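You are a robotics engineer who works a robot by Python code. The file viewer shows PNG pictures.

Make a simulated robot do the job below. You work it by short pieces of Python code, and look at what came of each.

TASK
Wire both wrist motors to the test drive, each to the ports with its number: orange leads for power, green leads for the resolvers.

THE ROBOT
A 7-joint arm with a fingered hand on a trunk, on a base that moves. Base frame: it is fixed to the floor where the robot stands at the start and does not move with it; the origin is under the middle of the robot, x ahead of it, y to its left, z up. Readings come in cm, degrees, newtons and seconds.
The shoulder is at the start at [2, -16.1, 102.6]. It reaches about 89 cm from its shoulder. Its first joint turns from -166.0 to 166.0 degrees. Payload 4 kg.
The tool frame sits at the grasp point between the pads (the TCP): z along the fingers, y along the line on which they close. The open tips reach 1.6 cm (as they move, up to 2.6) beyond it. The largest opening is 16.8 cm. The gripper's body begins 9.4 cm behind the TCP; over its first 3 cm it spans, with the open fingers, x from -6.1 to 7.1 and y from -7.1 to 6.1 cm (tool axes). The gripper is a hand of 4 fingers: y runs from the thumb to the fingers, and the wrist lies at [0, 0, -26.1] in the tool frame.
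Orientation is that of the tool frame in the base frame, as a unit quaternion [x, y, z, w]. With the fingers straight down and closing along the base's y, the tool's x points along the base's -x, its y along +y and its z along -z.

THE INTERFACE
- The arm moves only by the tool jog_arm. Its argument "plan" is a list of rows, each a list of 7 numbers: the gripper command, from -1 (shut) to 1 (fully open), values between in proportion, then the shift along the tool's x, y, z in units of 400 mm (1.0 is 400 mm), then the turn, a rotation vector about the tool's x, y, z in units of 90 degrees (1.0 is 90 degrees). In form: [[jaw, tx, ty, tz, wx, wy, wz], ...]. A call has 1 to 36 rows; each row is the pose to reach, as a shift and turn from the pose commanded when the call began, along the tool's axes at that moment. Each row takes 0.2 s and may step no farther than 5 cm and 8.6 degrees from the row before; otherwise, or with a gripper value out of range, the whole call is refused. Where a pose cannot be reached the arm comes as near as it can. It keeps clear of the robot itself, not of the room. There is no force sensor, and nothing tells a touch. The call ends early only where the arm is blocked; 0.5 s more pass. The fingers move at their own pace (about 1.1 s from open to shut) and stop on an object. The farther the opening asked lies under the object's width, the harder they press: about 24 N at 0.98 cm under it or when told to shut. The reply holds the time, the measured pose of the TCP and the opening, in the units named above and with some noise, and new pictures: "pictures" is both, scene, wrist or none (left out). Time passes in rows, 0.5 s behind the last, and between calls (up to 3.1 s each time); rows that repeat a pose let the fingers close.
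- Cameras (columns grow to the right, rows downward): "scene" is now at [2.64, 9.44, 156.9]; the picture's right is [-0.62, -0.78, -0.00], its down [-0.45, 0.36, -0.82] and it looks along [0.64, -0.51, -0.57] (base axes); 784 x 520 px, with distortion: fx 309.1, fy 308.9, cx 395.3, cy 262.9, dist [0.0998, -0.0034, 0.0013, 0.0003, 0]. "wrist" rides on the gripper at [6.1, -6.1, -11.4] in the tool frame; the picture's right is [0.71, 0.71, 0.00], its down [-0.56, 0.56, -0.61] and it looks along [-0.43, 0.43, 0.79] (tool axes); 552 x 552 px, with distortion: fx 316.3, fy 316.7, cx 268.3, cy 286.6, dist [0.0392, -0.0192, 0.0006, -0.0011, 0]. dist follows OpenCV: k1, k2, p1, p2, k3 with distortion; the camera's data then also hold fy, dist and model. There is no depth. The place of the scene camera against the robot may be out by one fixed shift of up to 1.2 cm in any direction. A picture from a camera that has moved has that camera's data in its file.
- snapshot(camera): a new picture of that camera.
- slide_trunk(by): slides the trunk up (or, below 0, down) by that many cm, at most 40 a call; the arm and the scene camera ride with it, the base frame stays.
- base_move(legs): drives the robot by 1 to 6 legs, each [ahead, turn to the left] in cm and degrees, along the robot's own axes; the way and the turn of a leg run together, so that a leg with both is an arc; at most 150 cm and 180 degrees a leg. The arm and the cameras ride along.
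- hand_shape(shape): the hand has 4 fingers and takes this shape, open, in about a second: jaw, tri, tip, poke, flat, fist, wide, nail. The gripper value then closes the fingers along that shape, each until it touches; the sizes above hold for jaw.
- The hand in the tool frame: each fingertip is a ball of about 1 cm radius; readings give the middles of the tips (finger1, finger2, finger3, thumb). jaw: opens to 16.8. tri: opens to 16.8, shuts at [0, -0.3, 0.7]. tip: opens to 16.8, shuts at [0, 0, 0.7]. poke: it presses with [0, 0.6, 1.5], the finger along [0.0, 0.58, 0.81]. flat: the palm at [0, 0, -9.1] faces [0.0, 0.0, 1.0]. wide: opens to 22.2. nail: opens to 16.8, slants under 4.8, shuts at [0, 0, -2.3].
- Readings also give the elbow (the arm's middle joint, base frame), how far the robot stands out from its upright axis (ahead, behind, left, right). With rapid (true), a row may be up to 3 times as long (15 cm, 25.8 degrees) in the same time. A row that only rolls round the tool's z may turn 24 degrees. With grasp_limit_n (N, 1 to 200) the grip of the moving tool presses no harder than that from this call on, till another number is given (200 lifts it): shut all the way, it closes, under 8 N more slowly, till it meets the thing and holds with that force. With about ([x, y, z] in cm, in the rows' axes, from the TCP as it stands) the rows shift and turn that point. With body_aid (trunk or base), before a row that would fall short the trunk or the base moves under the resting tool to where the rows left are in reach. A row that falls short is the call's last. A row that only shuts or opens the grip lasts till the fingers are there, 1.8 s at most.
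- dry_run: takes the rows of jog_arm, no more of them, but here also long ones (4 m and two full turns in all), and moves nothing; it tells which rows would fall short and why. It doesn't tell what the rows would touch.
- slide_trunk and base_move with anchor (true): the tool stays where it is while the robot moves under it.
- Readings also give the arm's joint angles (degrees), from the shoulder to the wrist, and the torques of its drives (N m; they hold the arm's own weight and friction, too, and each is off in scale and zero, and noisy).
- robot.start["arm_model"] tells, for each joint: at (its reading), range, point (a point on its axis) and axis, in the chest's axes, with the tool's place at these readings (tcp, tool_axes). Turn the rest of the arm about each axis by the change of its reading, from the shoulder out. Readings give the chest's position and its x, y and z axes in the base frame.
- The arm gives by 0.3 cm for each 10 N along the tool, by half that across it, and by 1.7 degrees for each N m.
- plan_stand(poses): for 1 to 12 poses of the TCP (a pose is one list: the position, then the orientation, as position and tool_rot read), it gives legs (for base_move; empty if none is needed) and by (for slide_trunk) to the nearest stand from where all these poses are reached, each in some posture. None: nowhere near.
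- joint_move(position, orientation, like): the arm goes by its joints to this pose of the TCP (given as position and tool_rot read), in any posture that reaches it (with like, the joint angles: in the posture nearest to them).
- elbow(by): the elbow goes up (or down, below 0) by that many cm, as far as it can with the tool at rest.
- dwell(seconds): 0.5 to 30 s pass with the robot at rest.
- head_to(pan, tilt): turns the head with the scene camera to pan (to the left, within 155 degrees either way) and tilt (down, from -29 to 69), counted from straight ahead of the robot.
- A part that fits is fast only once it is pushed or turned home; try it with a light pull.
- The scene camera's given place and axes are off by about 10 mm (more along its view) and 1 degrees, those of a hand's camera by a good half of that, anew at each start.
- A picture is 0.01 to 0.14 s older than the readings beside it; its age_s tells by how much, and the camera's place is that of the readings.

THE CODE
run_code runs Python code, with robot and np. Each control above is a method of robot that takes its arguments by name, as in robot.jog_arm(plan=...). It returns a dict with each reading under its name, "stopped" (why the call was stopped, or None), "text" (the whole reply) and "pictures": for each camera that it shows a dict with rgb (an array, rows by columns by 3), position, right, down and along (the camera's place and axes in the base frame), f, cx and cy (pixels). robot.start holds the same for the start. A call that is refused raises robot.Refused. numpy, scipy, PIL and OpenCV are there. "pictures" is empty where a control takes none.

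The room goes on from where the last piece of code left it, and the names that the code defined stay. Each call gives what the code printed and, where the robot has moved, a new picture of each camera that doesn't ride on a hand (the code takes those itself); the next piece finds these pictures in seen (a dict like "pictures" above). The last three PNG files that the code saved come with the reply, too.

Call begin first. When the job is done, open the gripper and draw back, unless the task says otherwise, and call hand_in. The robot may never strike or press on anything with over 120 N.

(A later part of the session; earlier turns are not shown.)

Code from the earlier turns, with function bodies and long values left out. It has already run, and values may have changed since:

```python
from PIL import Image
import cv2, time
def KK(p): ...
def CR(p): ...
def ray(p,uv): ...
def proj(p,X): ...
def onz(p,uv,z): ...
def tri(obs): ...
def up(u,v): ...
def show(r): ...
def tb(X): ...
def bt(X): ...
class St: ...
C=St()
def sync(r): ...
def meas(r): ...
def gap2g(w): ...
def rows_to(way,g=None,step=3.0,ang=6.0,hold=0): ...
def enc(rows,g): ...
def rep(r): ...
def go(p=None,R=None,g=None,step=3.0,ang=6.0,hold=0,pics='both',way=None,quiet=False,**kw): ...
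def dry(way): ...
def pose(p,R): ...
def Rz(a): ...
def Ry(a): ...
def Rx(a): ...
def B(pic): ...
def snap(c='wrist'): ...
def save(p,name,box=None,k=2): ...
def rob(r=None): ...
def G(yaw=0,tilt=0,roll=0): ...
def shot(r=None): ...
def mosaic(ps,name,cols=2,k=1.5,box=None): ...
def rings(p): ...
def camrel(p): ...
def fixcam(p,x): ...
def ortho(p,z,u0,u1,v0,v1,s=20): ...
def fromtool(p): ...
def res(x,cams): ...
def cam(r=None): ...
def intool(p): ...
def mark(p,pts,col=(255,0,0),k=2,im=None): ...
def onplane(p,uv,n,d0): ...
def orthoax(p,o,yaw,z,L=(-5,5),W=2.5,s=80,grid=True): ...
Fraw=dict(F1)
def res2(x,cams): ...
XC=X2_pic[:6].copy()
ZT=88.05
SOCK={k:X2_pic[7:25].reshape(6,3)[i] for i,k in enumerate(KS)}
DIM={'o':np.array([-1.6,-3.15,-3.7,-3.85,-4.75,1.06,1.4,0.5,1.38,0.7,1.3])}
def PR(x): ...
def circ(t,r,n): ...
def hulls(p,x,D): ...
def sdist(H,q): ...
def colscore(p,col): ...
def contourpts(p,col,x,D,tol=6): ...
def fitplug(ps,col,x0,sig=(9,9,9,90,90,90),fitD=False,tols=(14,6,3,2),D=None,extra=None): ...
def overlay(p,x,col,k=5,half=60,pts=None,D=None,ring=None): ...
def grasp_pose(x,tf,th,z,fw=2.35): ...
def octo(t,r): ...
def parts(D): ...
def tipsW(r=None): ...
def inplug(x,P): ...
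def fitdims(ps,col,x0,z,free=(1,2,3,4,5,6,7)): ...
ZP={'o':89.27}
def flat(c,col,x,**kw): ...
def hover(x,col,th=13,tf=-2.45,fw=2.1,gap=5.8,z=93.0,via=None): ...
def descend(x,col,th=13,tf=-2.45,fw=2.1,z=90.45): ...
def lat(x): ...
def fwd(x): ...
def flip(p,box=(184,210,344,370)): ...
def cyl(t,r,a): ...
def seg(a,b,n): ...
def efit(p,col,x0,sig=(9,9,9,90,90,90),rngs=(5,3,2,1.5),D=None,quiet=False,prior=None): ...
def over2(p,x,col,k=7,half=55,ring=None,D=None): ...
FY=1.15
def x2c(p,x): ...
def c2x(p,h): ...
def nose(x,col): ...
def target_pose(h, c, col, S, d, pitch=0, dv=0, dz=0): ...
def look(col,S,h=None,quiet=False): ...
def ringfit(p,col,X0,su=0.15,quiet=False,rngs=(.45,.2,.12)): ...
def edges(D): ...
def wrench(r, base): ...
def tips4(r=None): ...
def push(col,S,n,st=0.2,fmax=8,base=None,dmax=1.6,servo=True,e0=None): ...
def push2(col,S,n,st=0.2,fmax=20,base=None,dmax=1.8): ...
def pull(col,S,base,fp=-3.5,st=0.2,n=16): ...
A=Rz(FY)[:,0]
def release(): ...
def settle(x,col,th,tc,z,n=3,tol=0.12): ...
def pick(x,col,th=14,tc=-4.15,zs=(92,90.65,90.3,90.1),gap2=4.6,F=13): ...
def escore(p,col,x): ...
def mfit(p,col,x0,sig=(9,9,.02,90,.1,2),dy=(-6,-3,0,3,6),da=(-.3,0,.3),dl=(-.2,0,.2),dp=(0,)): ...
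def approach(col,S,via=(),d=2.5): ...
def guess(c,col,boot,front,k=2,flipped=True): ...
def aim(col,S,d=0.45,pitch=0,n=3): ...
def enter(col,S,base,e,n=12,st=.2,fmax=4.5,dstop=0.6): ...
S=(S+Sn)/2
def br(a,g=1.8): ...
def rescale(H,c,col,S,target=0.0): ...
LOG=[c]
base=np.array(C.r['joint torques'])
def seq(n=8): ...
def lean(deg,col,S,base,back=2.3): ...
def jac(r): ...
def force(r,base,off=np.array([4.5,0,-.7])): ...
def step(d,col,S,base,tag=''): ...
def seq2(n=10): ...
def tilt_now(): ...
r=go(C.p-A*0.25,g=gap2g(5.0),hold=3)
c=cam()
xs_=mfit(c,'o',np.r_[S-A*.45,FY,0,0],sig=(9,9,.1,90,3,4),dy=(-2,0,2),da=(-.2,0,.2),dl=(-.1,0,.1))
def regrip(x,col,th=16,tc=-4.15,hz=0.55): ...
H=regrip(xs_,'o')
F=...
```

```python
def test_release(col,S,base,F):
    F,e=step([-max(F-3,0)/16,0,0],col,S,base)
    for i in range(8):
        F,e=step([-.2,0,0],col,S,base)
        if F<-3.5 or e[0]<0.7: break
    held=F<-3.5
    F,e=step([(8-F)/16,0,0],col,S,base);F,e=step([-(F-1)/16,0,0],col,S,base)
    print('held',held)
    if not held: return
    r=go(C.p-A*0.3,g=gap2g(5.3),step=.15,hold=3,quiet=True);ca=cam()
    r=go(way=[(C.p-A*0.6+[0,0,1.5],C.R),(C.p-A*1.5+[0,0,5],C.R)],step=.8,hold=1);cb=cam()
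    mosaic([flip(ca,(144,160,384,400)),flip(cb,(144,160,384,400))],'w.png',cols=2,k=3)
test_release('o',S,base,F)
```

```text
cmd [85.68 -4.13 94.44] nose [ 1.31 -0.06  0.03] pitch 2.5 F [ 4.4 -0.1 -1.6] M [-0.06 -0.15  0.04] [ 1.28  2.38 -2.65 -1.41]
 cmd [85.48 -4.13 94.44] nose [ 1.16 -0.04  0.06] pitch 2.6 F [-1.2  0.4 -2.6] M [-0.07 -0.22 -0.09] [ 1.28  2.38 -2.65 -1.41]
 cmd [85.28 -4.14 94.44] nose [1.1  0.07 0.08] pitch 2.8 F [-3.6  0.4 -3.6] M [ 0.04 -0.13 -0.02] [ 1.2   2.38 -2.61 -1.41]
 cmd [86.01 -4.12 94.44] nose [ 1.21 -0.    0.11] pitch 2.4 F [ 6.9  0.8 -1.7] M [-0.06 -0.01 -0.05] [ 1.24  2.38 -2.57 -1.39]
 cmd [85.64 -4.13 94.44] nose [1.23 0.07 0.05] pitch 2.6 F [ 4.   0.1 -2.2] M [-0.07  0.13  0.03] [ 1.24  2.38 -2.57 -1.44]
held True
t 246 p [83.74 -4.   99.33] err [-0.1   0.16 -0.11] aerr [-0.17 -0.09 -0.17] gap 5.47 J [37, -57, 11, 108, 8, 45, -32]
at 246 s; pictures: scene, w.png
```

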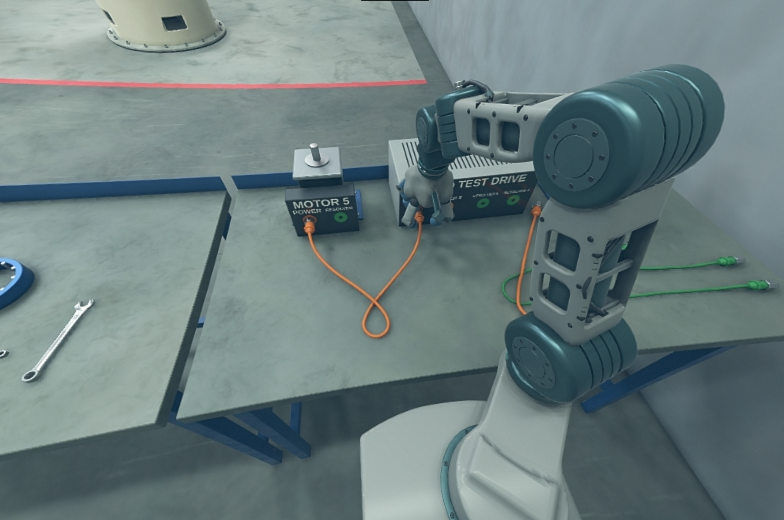

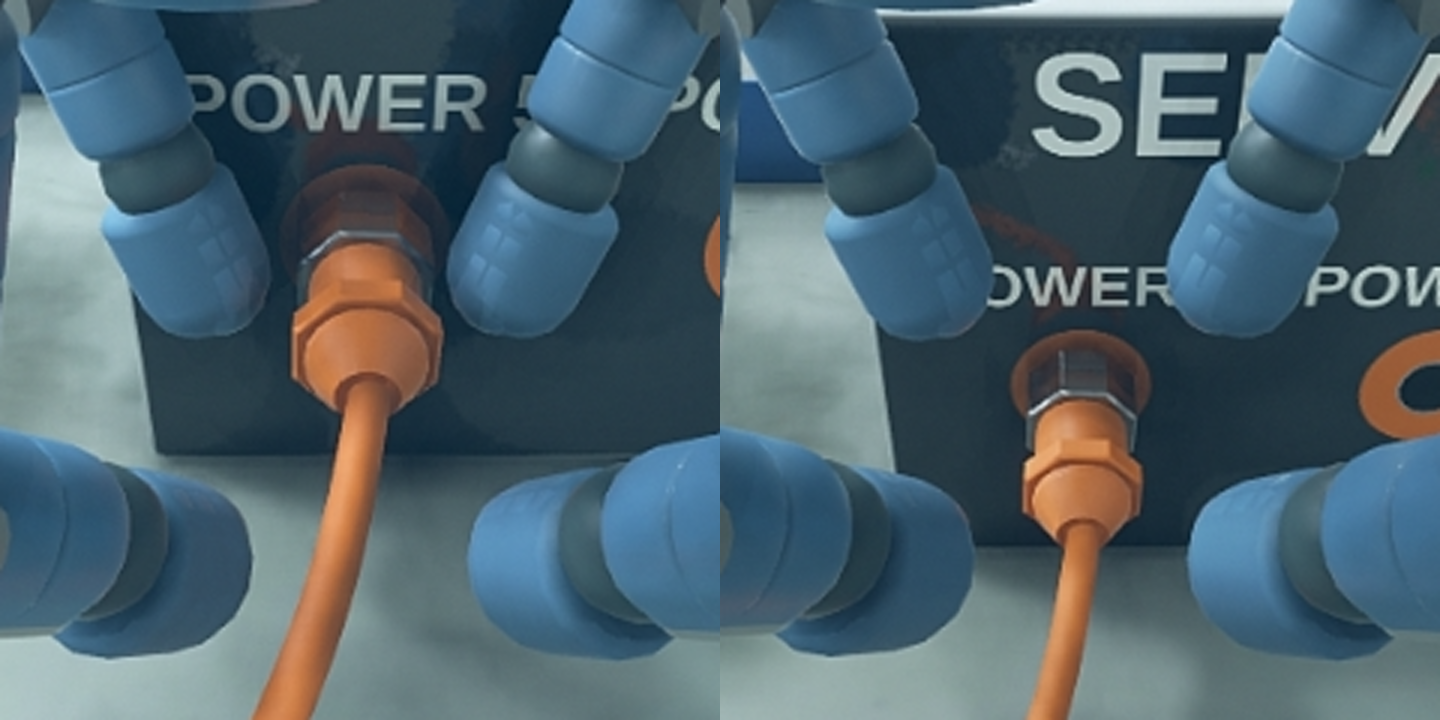

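```python
r=go(way=[([76,-5,108],G(0,10)),([62,-12,114],G(0,0))],pics='none')
r=robot.base_move(legs=[[0,40],[-18,0],[0,-80],[18,0],[0,40]]);C.r=r;sync(r);print(r['stopped'],rob(),C.p)
r=go([55,-62,116],G(-30,0),pics='none')
r=robot.head_to(pan=-15,tilt=52);S2=B(r['pictures']['scene'])
save(S2,'s.png',(130,80,650,400),3)
```

```text
t 249 p [ 62.04 -11.87 113.87] err [ 0.04  0.13 -0.13] aerr [0.03 0.11 0.15] gap 5.47 J [48, -70, -22, 112, 20, 90, -43] 
stopped in leg 4: the robot was blocked (the scanner: something stands in the base's way); the commanded pose is now the measured one [ 22.15 -26.28 -39.8 ] [ 46.87 -56.21 113.84]
t 262 p [ 55.1  -62.01 115.95] err [ 0.1  -0.01 -0.05] aerr [ 0.22  0.4  -0.11] gap 5.47 J [51, -63, 2, 85, 1, 94, -43]
at 263 s; pictures: scene, s.png
```

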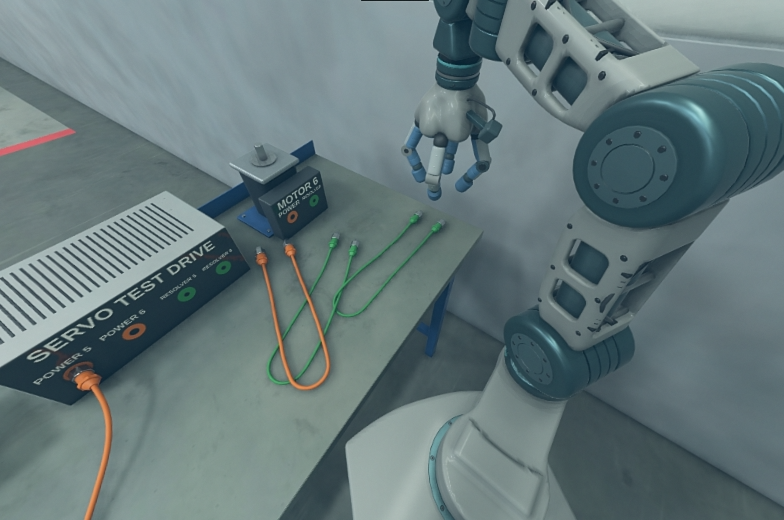

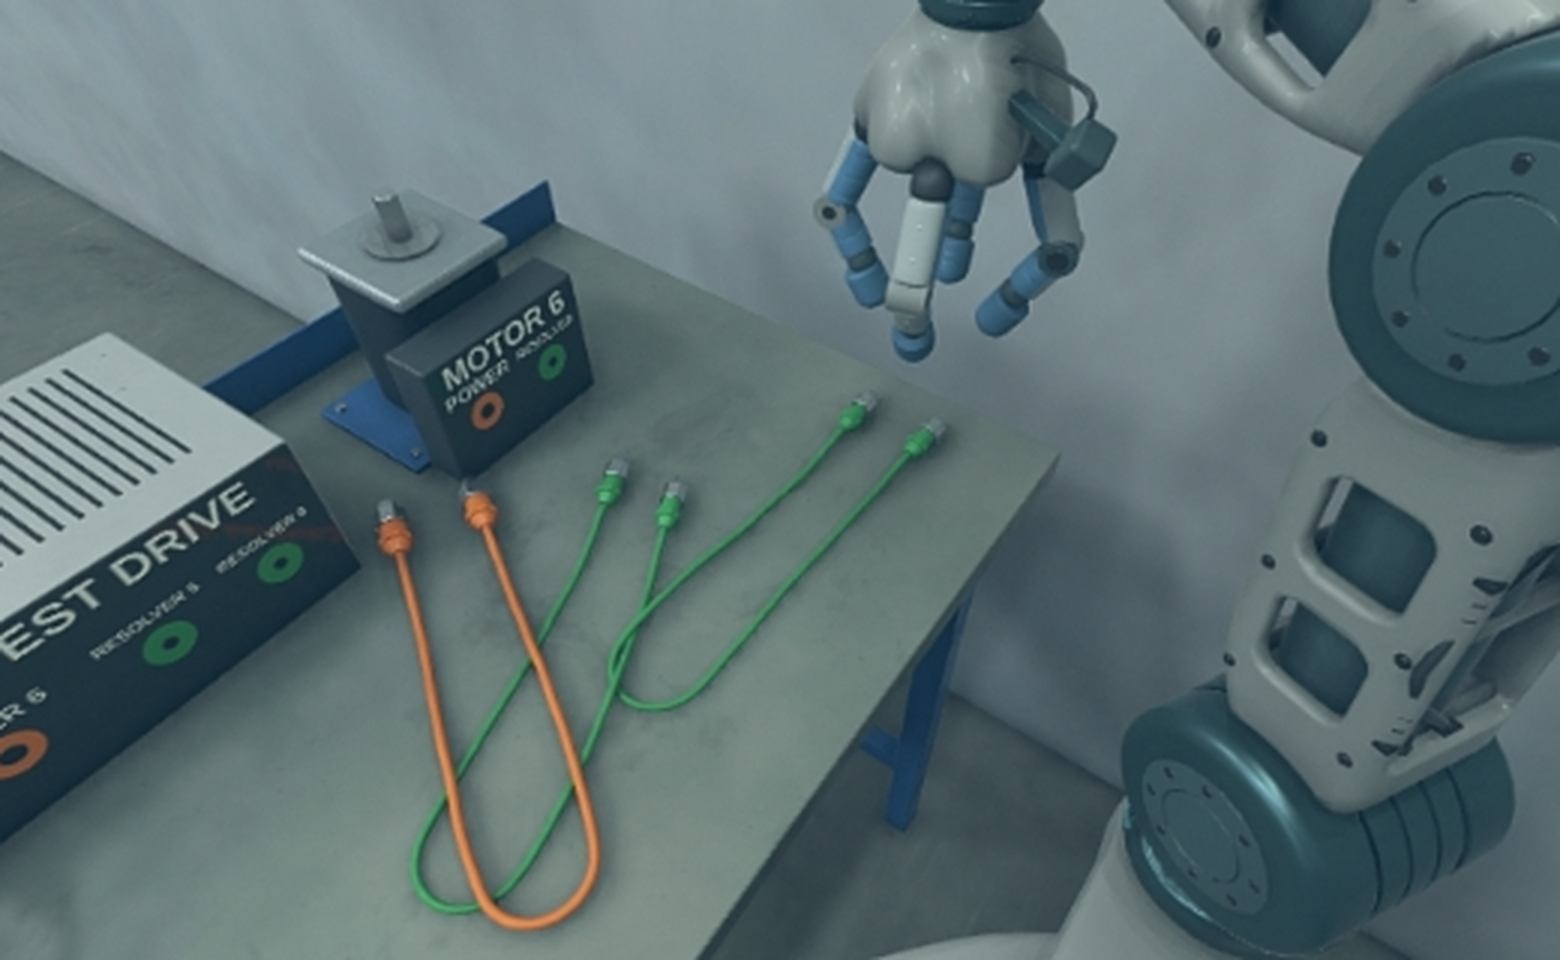

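```python
r=robot.base_move(legs=[[0,39.8]]);C.r=r;sync(r);print(r['stopped'],rob(),C.p)
r=robot.head_to(pan=-15,tilt=52)
r=go([76,-38,104],G(-20,8),g=gap2g(12),hold=2);V1=cam()
r=go([78,-54,100],G(0,25),hold=2);V2=cam()
r=go([76,-60,102],G(20,25),hold=2);V3=cam()
r=go([76,-48,102],G(-25,25),hold=2);V4=cam()
mosaic([p['rgb'][::-1,::-1].copy() for p in (V1,V2,V3,V4)],'w.png',k=1.5)
for p in (V1,V2,V3,V4): print([(cc,np.round(uv)) for cc,uv,_ in rings(p)])
```

```text
None [ 21.94 -26.6    0.4 ] [ 70.06 -32.48 116.09]
t 269 p [ 76.07 -38.03 103.8 ] err [ 0.07 -0.03 -0.2 ] aerr [-0.2  -0.21 -0.05] gap 11.86 J [60, -68, 11, 98, 9, 63, -25] 
t 270 p [ 78.02 -54.18  99.96] err [ 0.02 -0.18 -0.04] aerr [ 0.02 -0.13  0.1 ] gap 11.86 J [78, -59, 16, 104, -10, 36, -57] 
t 272 p [ 76.09 -60.14 101.82] err [ 0.09 -0.14 -0.18] aerr [-0.05 -0.05  0.21] gap 11.86 J [82, -45, 24, 88, -32, 48, -74] 
t 274 p [ 75.96 -48.09 101.96] err [-0.04 -0.09 -0.04] aerr [ 0.25 -0.33  0.07] gap 11.86 J [71, -71, 5, 114, 13, 37, -29] 
[('g', array([136., 349.])), ('g', array([388., 289.]))]
[('o', array([292., 287.])), ('g', array([205., 287.]))]
[('o', array([291., 288.])), ('g', array([216., 275.]))]
[('o', array([296., 278.])), ('g', array([229., 293.]))]
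at 274 s; pictures: scene, w.png
```

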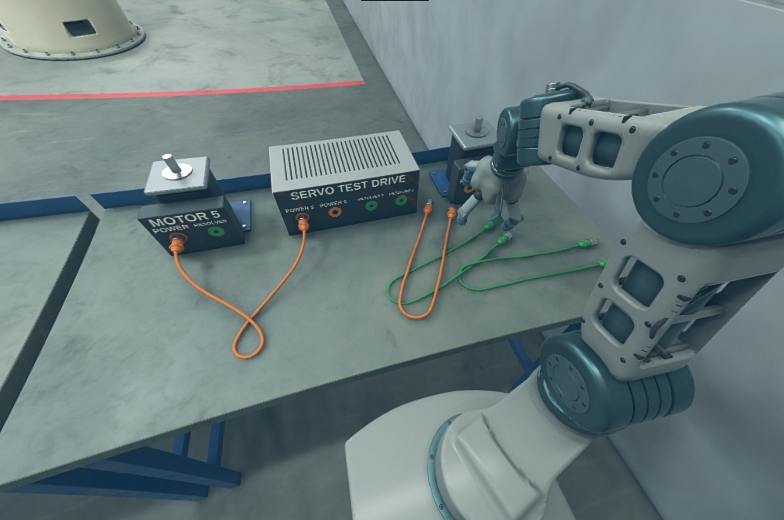

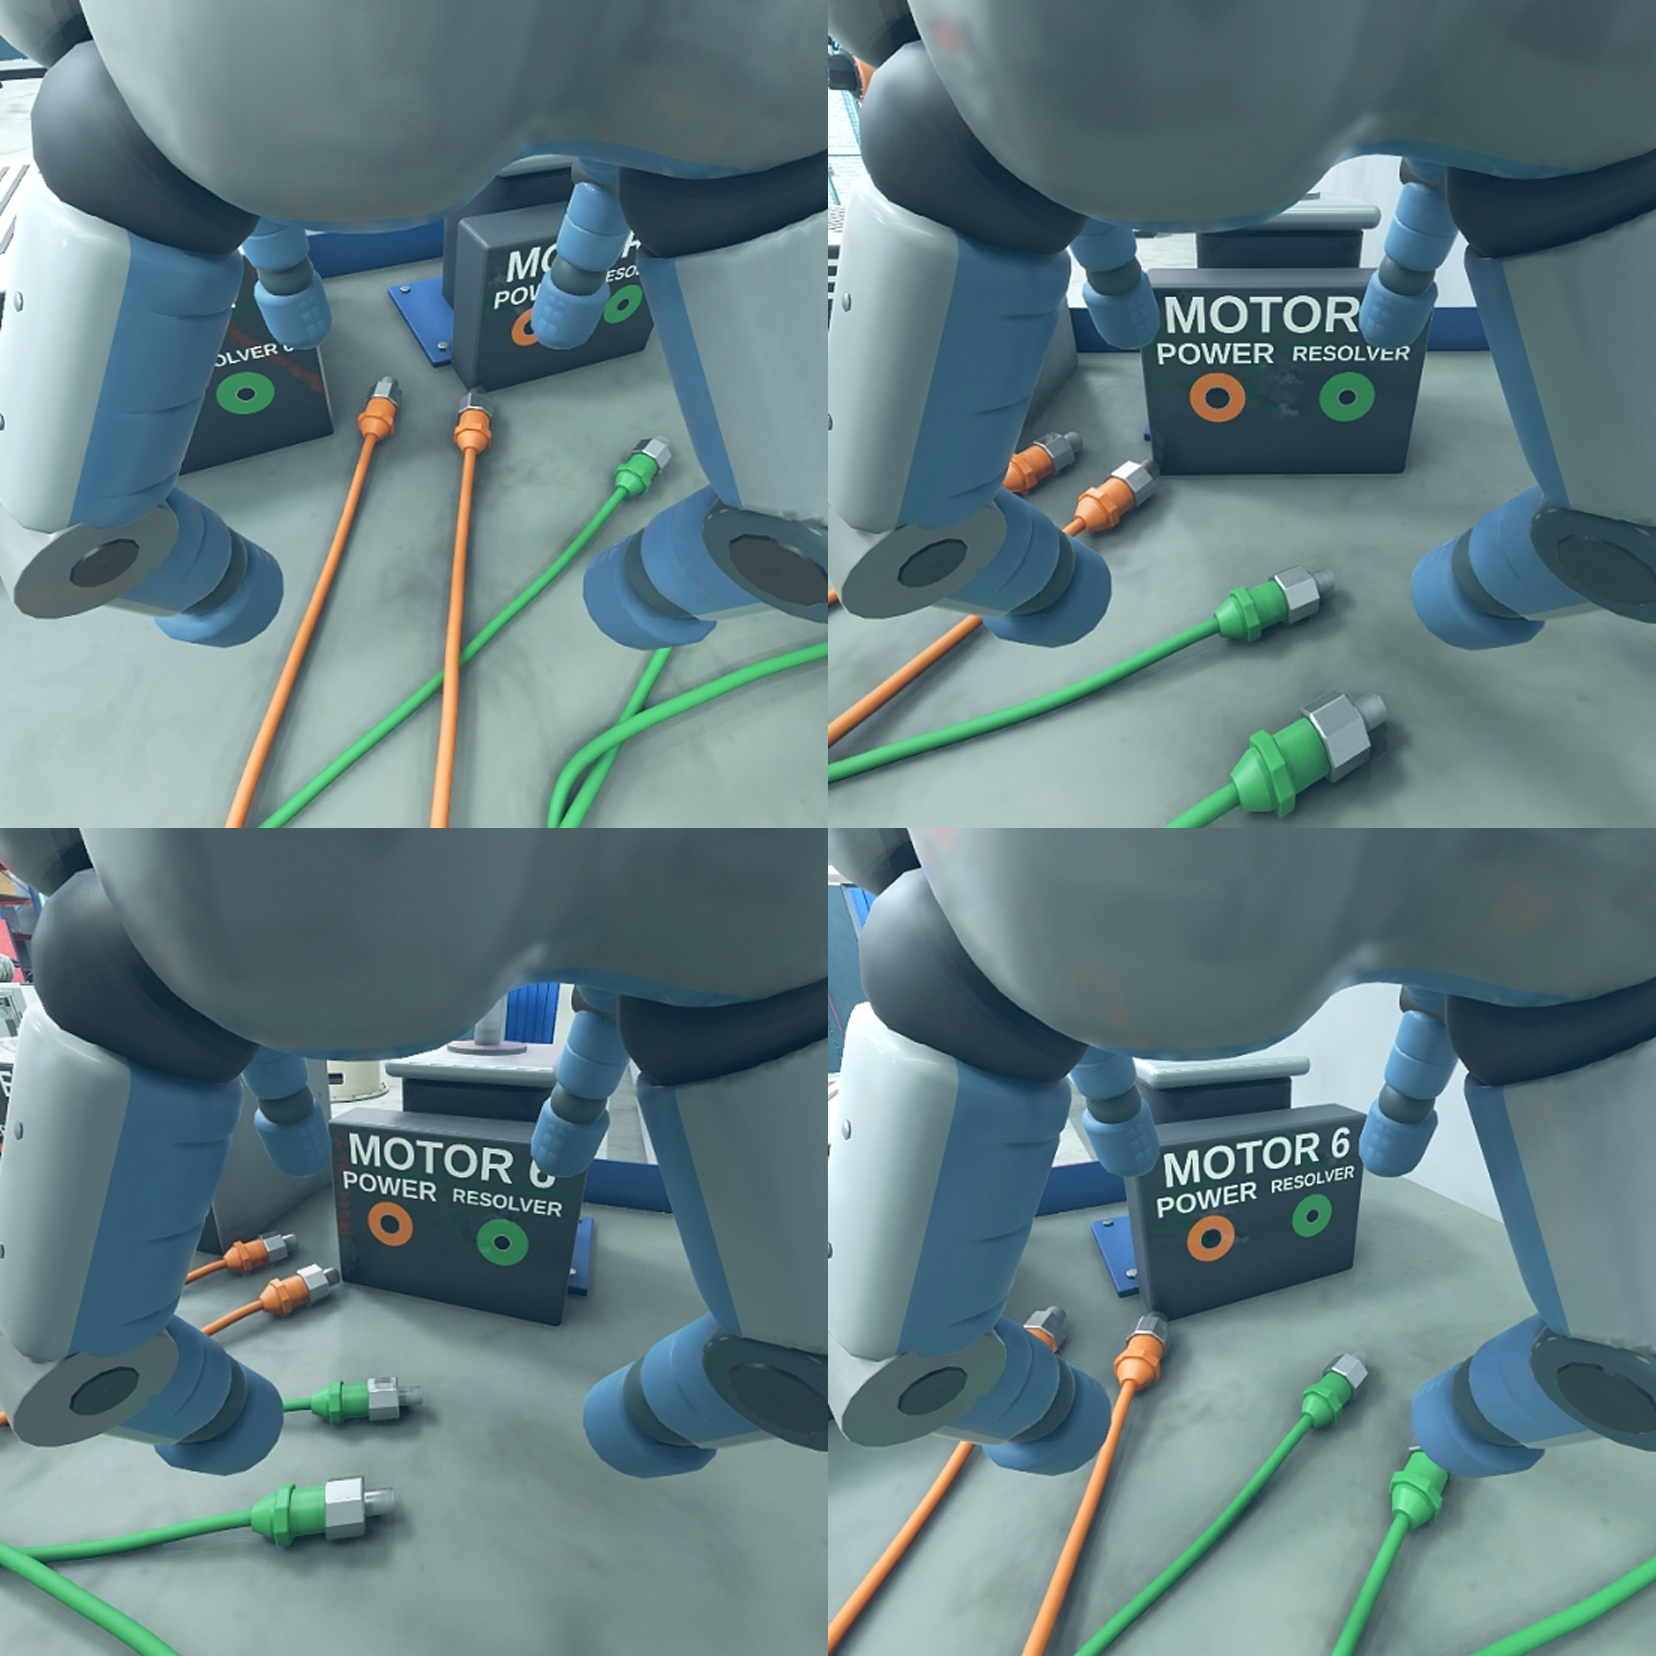

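```python
SOCK['m6p'],e1=tri([(V2,(292,287)),(V3,(291,288)),(V4,(296,278))]);SOCK['m6r'],e2=tri([(V2,(205,287)),(V3,(216,275)),(V4,(229,293))]);print(SOCK['m6p'],e1,SOCK['m6r'],e2)
for p in (V2,V3,V4): ringfit(p,'o',SOCK['m6p'],su=1);ringfit(p,'g',SOCK['m6r'],su=1)
ringfit(V1,'g',SOCK['dr6'],su=1)
fl=lambda q,k=1.5:551.5-np.array(q)/k
print('drive corner',onz(V1,fl((332,433)),ZT),'m6 corner',onz(V1,fl((473,391)),ZT),onz(V2,fl((1160-828,474)),ZT),onz(V2,fl((1405-828,472)),ZT),'plate',onz(V1,fl((436,366)),ZT+.5))
ZP['g']=89.27;DIM['g']=DIM['o'].copy();DIM['g'][9]=0.5
xB1=flat(V1,'o',guess(V1,'o',(372,437),(385,385),1.5));xB2=flat(V1,'o',guess(V1,'o',(471,450),(476,398),1.5))
xG1=flat(V2,'g',guess(V2,'g',(1219-828,624),(1312-828,592),1.5));xG2=flat(V2,'g',guess(V2,'g',(1236-828,790),(1355-828,727),1.5))
mosaic([overlay(V1,xB1,'o',half=50),overlay(V1,xB2,'o',half=50),overlay(V2,xG1,'g',k=4,half=62)[:500,:500].copy() if 0 else cv2.resize(overlay(V2,xG1,'g',half=70),(500,500)),cv2.resize(overlay(V2,xG2,'g',half=70),(500,500))],'w.png',k=1.4)
```

```text
[ 91.21 -51.71  93.79] [0.04 0.05 0.06] [ 91.37 -59.77  93.76] [0.09 0.04 0.06]
ring [ 90.79 -51.81  93.93] 120 rms cm 0.012
ring [ 91.05 -59.74  93.9 ] 120 rms cm 0.013
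ring [ 90.87 -51.8   93.94] 120 rms cm 0.014
ring [ 91.09 -59.71  93.91] 120 rms cm 0.015
ring [ 90.78 -51.55  93.93] 120 rms cm 0.013
ring [ 90.98 -59.52  93.91] 120 rms cm 0.018
ring [ 90.48 -31.25  94.04] 120 rms cm 0.014
drive corner [ 91.08 -35.97  88.05] m6 corner [ 91.79 -47.74  88.05] [ 91.08 -47.77  88.05] [ 91.51 -64.3   88.05] plate [ 95.2  -45.8   88.55]
len 5.486280506287224
fit [ 92.67 -40.78  89.27 -31.19   0.     0.  ] n [69] rms px 0.30 
len 5.225020181501182
fit [ 89.25 -46.75  89.27 -29.18   0.     0.01] n [71] rms px 0.31 
len 4.474841764707257
fit [ 80.07 -56.8   89.27 -76.63   0.     0.02] n [68] rms px 0.85 
len 4.482743945927092
fit [ 75.15 -57.32  89.27 -61.14   0.     0.02] n [103] rms px 0.74
at 274 s; pictures: w.png
```

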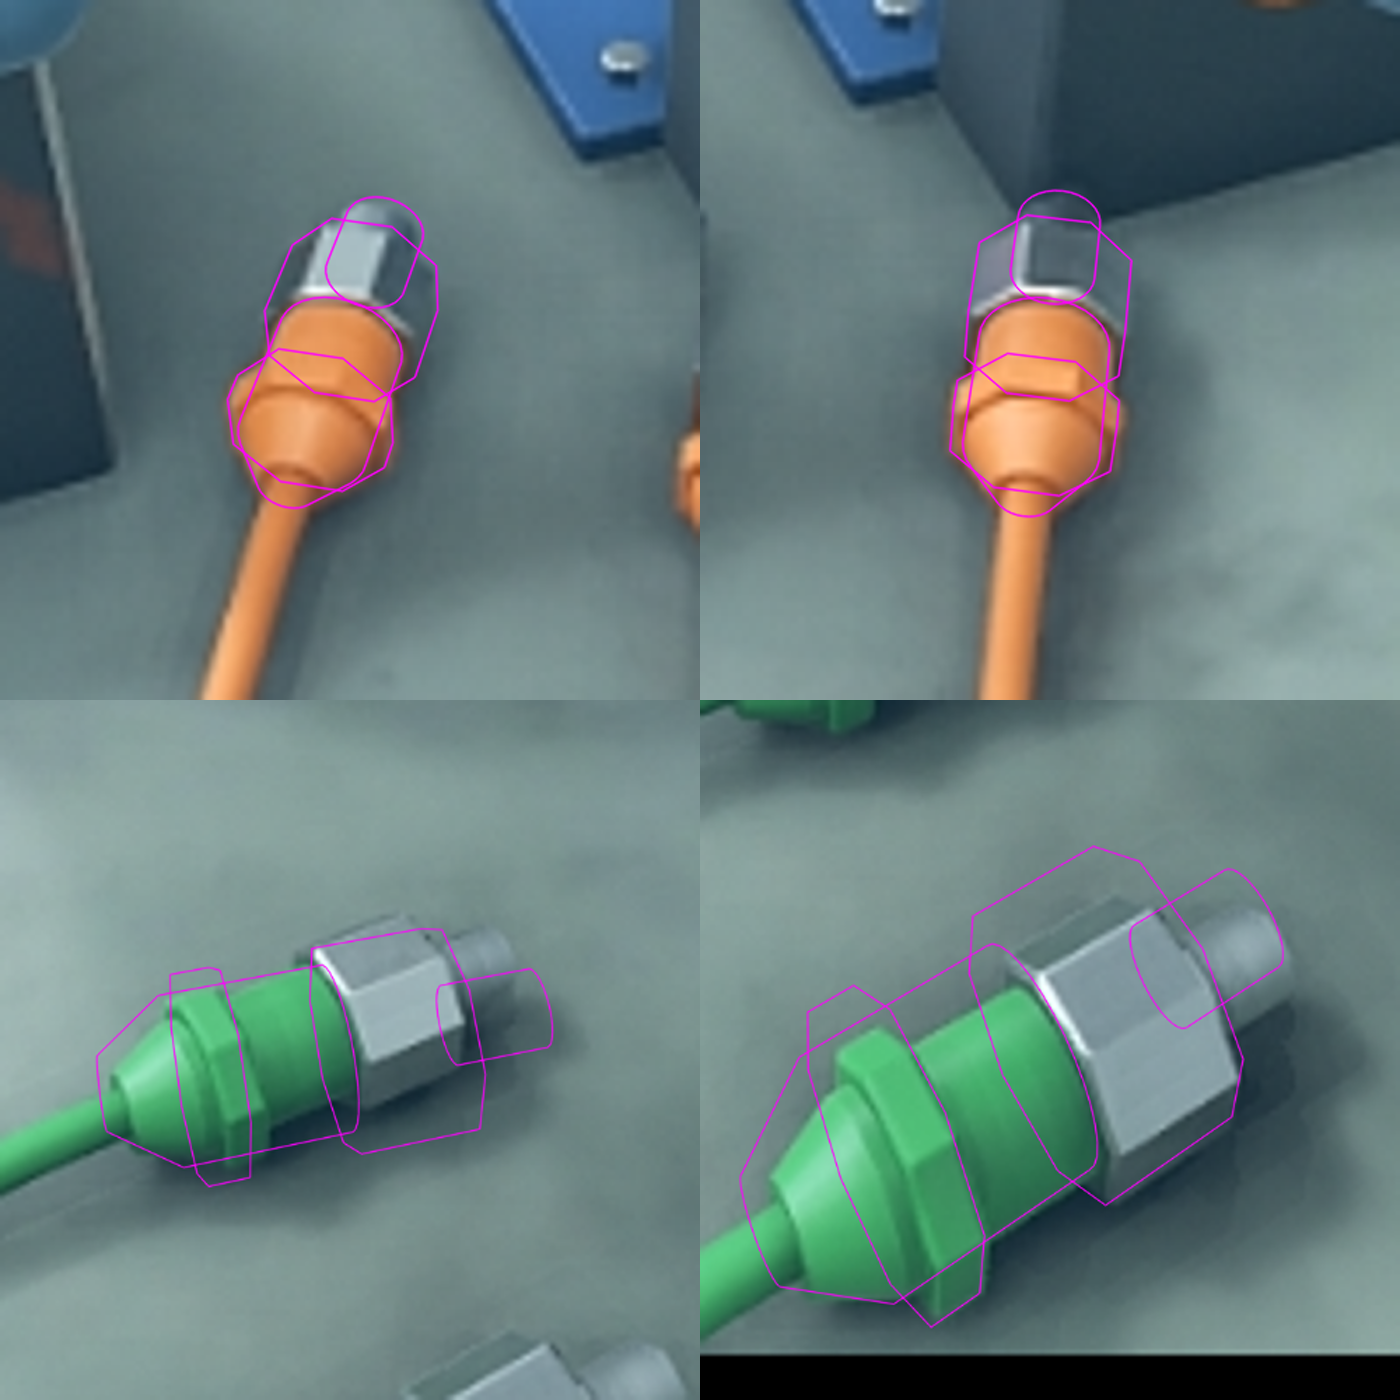

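```python
SOCK['m6p']=np.array([90.9,-51.75,93.92]);SOCK['m6r']=np.array([91.08,-59.7,93.9])
p,R=grasp_pose(xB2,-4.15,12,95,0)
r=go(way=[([78,-42,104],R),(p+[-1,0,6],R),(p,R)],g=gap2g(5.8),step=2,hold=2);c=cam();xB2=flat(c,'o',xB2);print(r['joint torques'])
Image.fromarray(overlay(c,xB2,'o',k=3,half=170)).save('w.png')
```

```text
t 277 p [ 85.68 -44.6   95.07] err [0.06 0.13 0.07] aerr [-0.25 -0.19  0.19] gap 5.83 J [57, -57, 32, 86, 9, 51, -24] 
fit [ 88.94 -46.7   89.27 -29.4    0.     0.06] n [129] rms px 0.39 
[0.08, -0.12, -17.44, -6.55, 0.12, -0.24, 0.01]
at 277 s; pictures: scene, w.png
```

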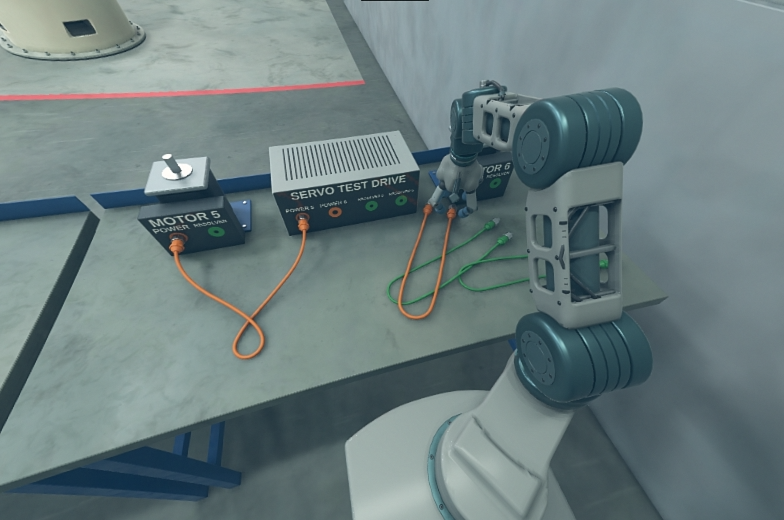

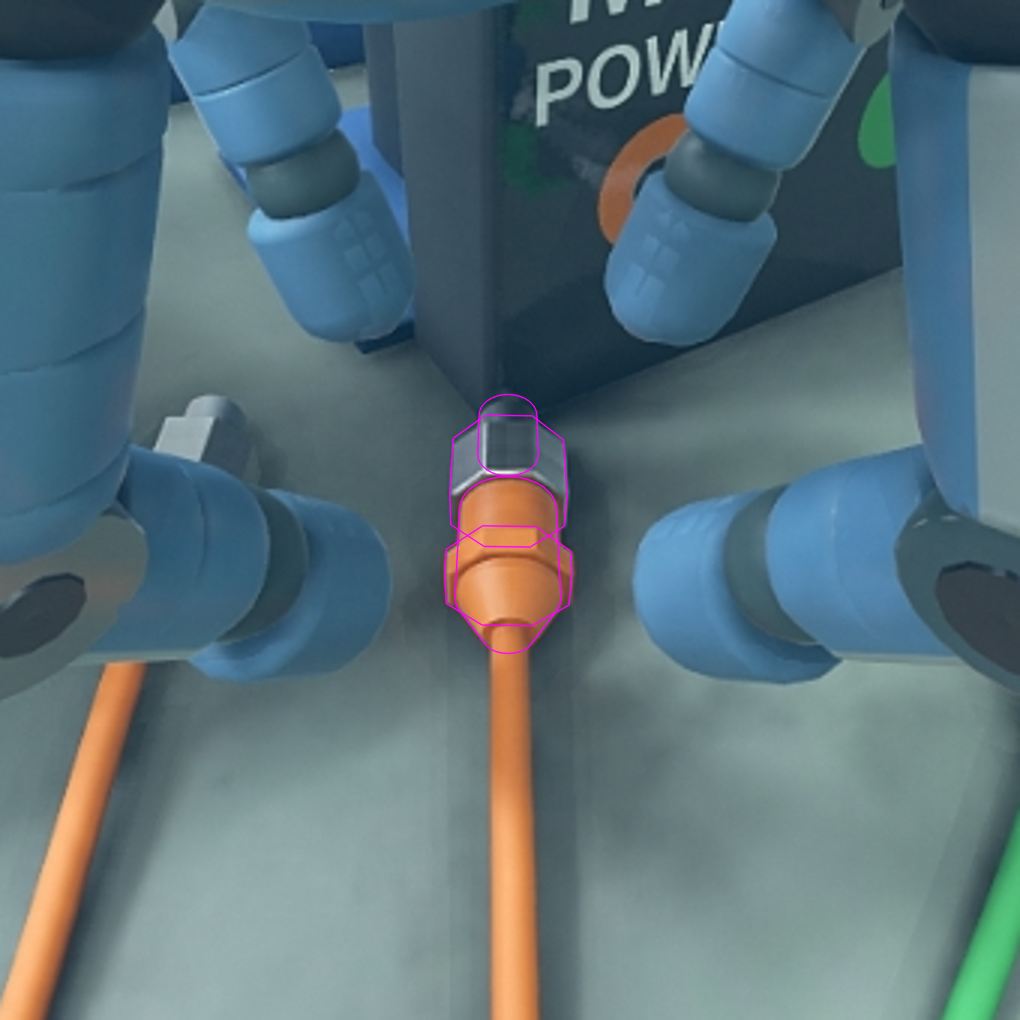

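```python
def inhand(c,col,x0,n=1):
    return mfit(c,col,x0,sig=(9,9,.1,90,9,2),dy=(-2,0,2),da=(-.2,0,.2),dl=(-.1,0,.1),dp=(-3,0,3))
def lift(col,xo,cb,d=(0,0,4)):
    global H
    xb=mfit(cb,col,xo);print(inplug(xb,tipsW()));H=x2c(cb,xb)
    r=go(way=[(C.p+[0,0,1.6],C.R),(C.p+d,C.R)],step=0.8,hold=2);cc=cam();print(r['fingertips'])
    xc=inhand(cc,col,c2x(cc,H));H=x2c(cc,xc)
    mosaic([over2(cb,xb,col),over2(cc,xc,col)],'w.png',k=1)
xo,co,ca,cb=pick(xB2,'o',th=12,zs=(92,90.6,90.25,90.05))
lift('o',xo,cb,d=np.array([-3,1.5,4]))
```

```text
fit [ 88.99 -46.53  89.26 -29.16   0.01   0.15] n [128] rms px 0.63 
  tcp in plug [-4.07 -0.21  2.59] [-0.19, -0.5, -17.78, -5.92, 0.13, -0.27, 0.01]
fit [ 88.96 -46.52  89.26 -28.57   0.01   0.23] n [134] rms px 0.71 
  tcp in plug [-4.15  0.1   1.2 ] [-0.61, -0.56, -17.99, -5.94, 0.22, -0.28, 0.05]
efit [ 88.82 -46.53  89.26 -29.45   0.01   0.27] 92 rms 0.31
[ 1.53  2.59 -2.68 -1.63] [-0.45, 0.12, -14.47, -5.19, 0.22, -0.35, 0.05]
t 283 p [ 85.34 -44.37  90.11] err [-0.01  0.14  0.06] aerr [-0.1  -0.4   0.19] gap 1.52 J [58, -57, 37, 89, 8, 43, -22] 
[[1.34, 0.0, 0.72], [0.02, 2.38, 0.61], [-2.51, 0.01, 0.58], [0.05, -1.48, 0.69]]
mfit [ 89.04 -46.63  89.28 -28.01   0.05   0.42] score [2033, 2028, 1999, 2025, 1626, 1531]
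[[-5.09  1.22 -0.07]
 [-2.54  1.93  0.6 ]
 [-2.5  -1.54  0.65]
 [-5.26 -0.73 -0.07]]
t 285 p [ 82.46 -43.07  94.07] err [ 0.11 -0.07  0.02] aerr [-0.09 -0.14  0.18] gap 1.52 J [59, -61, 28, 96, 9, 46, -21] 
[[1.34, 0.0, 0.72], [0.02, 2.38, 0.61], [-2.51, 0.01, 0.58], [0.05, -1.48, 0.69]]
mfit [ 86.23 -45.31  92.99 -28.25   2.87   0.91] score [2499, 2513, 2512, 2506, 2133, 2510]
at 285 s; pictures: scene, w.png
```

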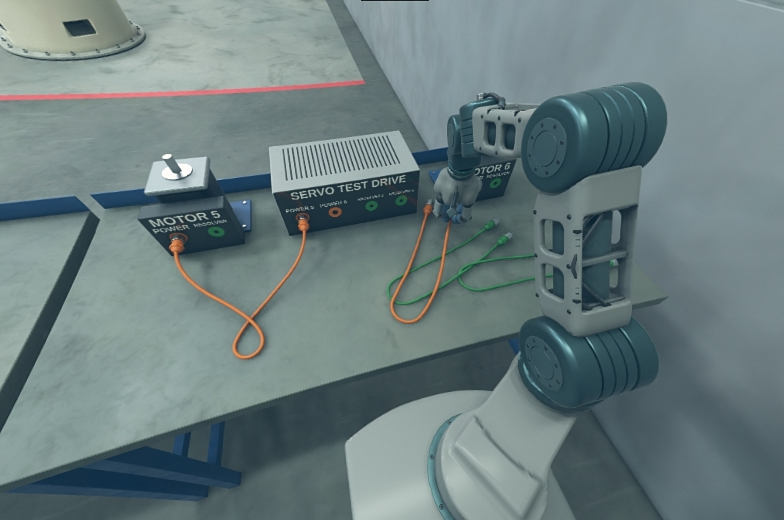

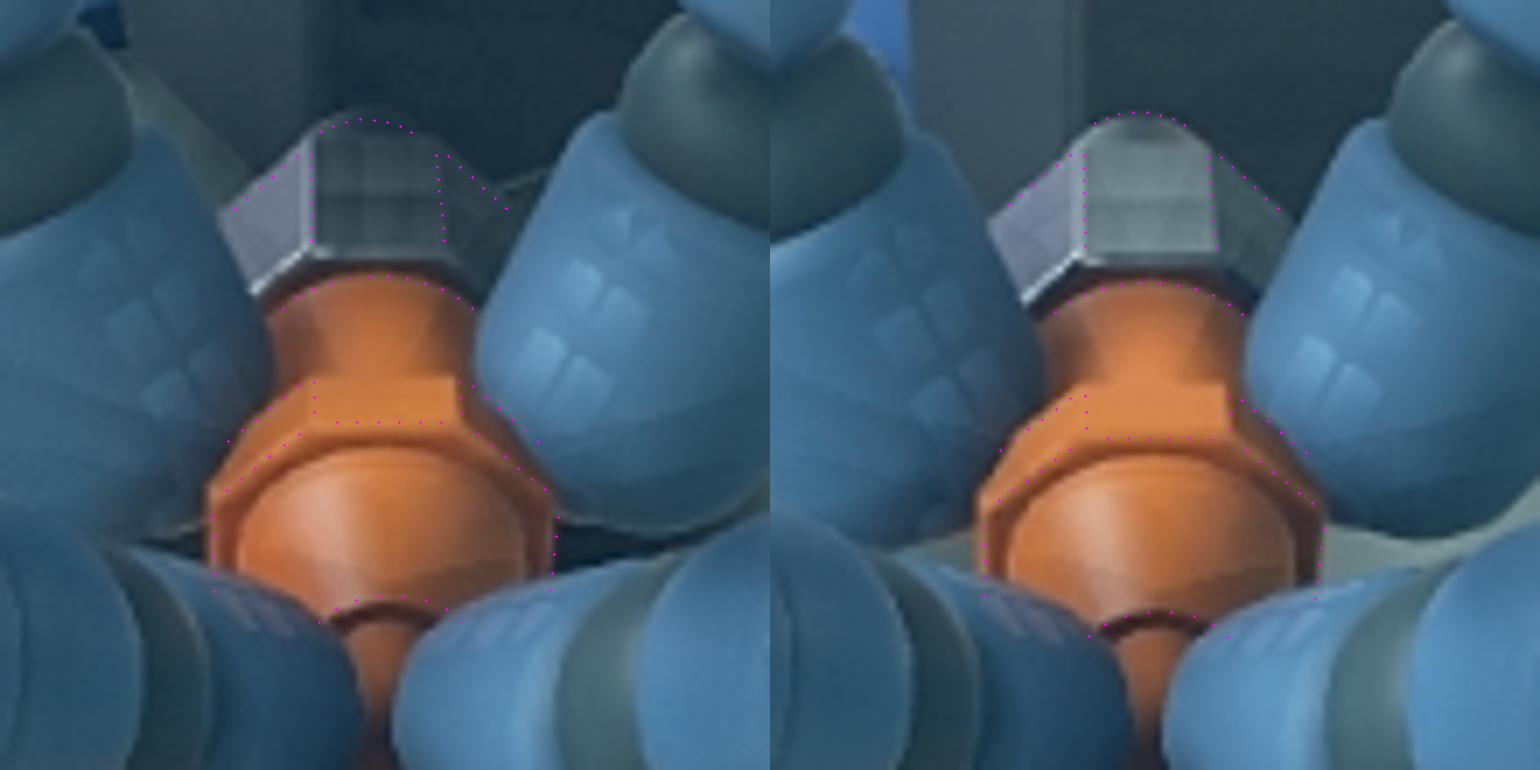

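```python
NC=fixcam(Fraw,XC)
def reach_of(H,col):
    Rc=CR(NC);ax=Rc@H[1][:,0];return (NC['position']+Rc@H[0])@ax+DIM[col][10]
def setreach(H,col,L):
    for i in range(4):
        ax=H[1][:,0];k=1+(L-reach_of(H,col))/(H[0]@ax);H=(H[0]*k,H[1])
    return H
def refit(c,col,H,L):
    for i in range(2):
        H=setreach(H,col,L);x0=c2x(c,H);d=H[0]/np.linalg.norm(H[0])
        x=efit(c,col,x0,sig=(.03,.3,.03,90,9,2),rngs=(2.5,1.5,1.5),quiet=True);H=x2c(c,x)
    H=setreach(H,col,L);print('in hand',c2x(c,H),'dist',np.linalg.norm(H[0]));return H
print(reach_of(H,'o'),np.linalg.norm(H[0]))
cc=cam();H=refit(cc,'o',H,5.55)
S=SOCK['m6p'];c,x,Sn,e=approach('o',S);print(Sn)
H=refit(c,'o',H,5.55);c,x,Sn,e=look('o',S)
Image.fromarray(over2(c,x,'o',k=6,half=90,ring=Sn)).save('w.png')
```

```text
5.582929487518829 18.839518244654542
in hand [ 86.2  -45.29  93.01 -28.33   2.76   1.12] dist 18.798088142310917
t 288 p [ 82.84 -51.82  95.11] err [ 0.14 -0.09 -0.06] aerr [ 0.27 -0.16  0.03] gap 1.51 J [64, -50, 33, 83, -4, 55, -56] 
nose-port [-2.51 -0.07  0.05] yaw/pitch [ 0.93 -0.26] tips [ 1.34  2.38 -2.51 -1.48] tq [0.12, -0.28, -18.09, -6.56, -0.12, -0.32, -0.01]
[ 90.72 -51.73  94.03]
in hand [ 86.94 -51.86  94.09   0.61  -0.24   2.34] dist 18.799121648573443
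nose-port [-2.51 -0.07  0.05] yaw/pitch [ 0.61 -0.24] tips [ 1.34  2.38 -2.51 -1.48] tq [0.12, -0.28, -18.09, -6.56, -0.12, -0.32, -0.01]
at 287 s; pictures: scene, w.png
```

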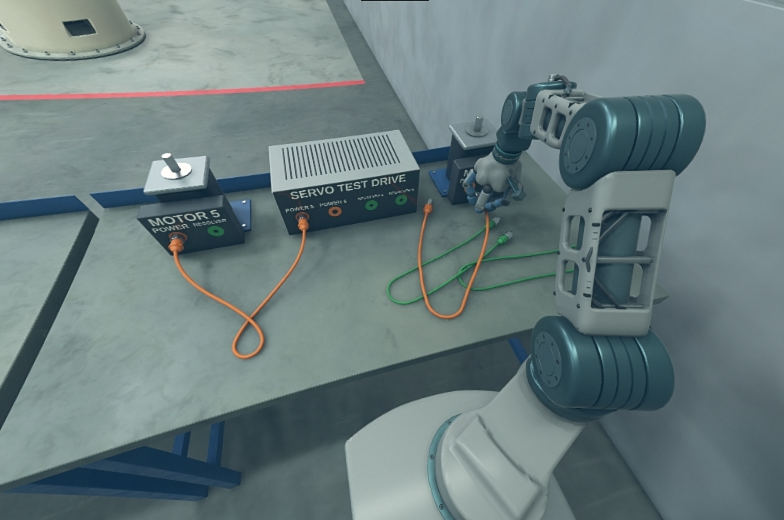

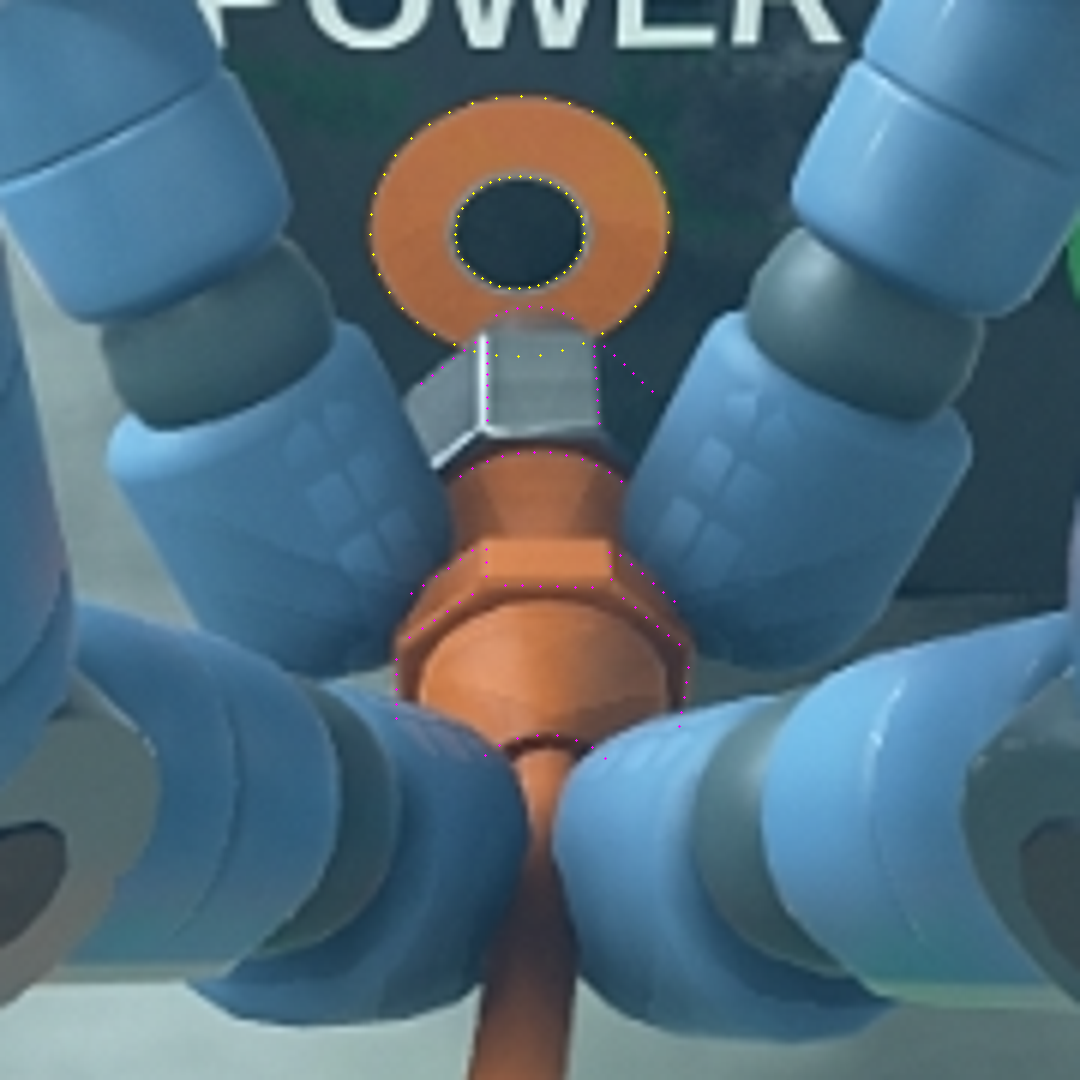

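```python
def enter(col,S,base,e,n=12,st=.15,fmax=3.0,dstop=0.55):
    servo=True
    for i in range(n):
        d=np.array([st,0,0])
        if servo: d[1:]=-np.clip(e[1:],-.15,.15)*0.5
        F,e=step(d,col,S,base,str(i))
        if e[0]<-0.12:
            try:
                Sn=ringfit(LOG[-1],col,S,quiet=True,su=.05)
                if np.linalg.norm(Sn-S)<.35: e=Rz(FY).T@(nose(c2x(LOG[-1],H),col)-Sn);print('    by ring',e)
            except Exception: pass
        else: servo=False
        if F>fmax or e[0]>dstop: break
    return F,e
H=setreach(H,'o',5.45);S=Sn*.6+S*.4
c,x,Sn,e=aim('o',S,pitch=0.5);S=(S+Sn)/2;print(S)
LOG=[c];base=np.array(C.r['joint torques'])
F,e=enter('o',S,base,e);seq()
```

```text
nose-port [-0.44 -0.01  0.03] yaw/pitch [1.13 0.63] tips [ 1.34  2.38 -2.51 -1.48] tq [-0.27, -0.1, -18.09, -6.83, 0.03, -0.35, -0.04]
nose-port [-0.44 -0.01  0.03] yaw/pitch [1.13 0.63] tips [ 1.34  2.38 -2.51 -1.48] tq [-0.27, -0.1, -18.09, -6.83, 0.03, -0.35, -0.04]
[ 90.79 -51.71  93.91]
0 cmd [ 85.   -51.67  94.96] nose [-0.27 -0.14 -0.1 ] pitch 0.7 F [-0.5  0.5  1.1] M [ 0.02  0.02 -0.05] [ 1.34  2.38 -2.51 -1.48]
    by ring [-0.27 -0.09 -0.06]
1 cmd [ 85.15 -51.62  94.99] nose [-0.06  0.11 -0.1 ] pitch 0.7 F [-0.3  0.3  1.1] M [ 0.02  0.11 -0.08] [ 1.34  2.38 -2.51 -1.48]
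2 cmd [ 85.3  -51.62  94.99] nose [-0.    0.19  0.1 ] pitch 0.7 F [-0.7  0.3  0.5] M [-0.03 -0.06 -0.04] [ 1.34  2.38 -2.51 -1.48]
3 cmd [ 85.45 -51.61  94.99] nose [ 0.06 -0.02 -0.07] pitch 0.6 F [-0.3  0.3  1. ] M [-0.03  0.03 -0.04] [ 1.34  2.38 -2.51 -1.48]
4 cmd [ 85.6  -51.61  94.99] nose [ 0.23 -0.01 -0.06] pitch 0.7 F [0.9 0.9 0.8] M [ 0.05  0.09 -0.07] [ 1.34  2.38 -2.51 -1.48]
5 cmd [ 85.75 -51.61  94.99] nose [ 0.33  0.05 -0.03] pitch 0.6 F [0.6 1.6 1.3] M [-0.01 -0.14 -0.11] [ 1.34  2.38 -2.51 -1.48]
6 cmd [ 85.9  -51.61  94.99] nose [ 0.45  0.09 -0.06] pitch 0.5 F [2.3 1.6 1.6] M [0.11 0.04 0.02] [ 1.34  2.38 -2.51 -1.48]
7 cmd [ 86.05 -51.6   94.99] nose [ 0.47  0.07 -0.1 ] pitch 0.4 F [2.5 1.5 1.8] M [ 0.08 -0.1  -0.03] [ 1.34  2.38 -2.51 -1.48]
8 cmd [ 86.2  -51.6   94.99] nose [ 0.75  0.05 -0.08] pitch 0.4 F [2.7 1.3 1.9] M [ 0.08 -0.04  0.  ] [ 1.34  2.38 -2.51 -1.48]
at 294 s; pictures: scene, w.png
```

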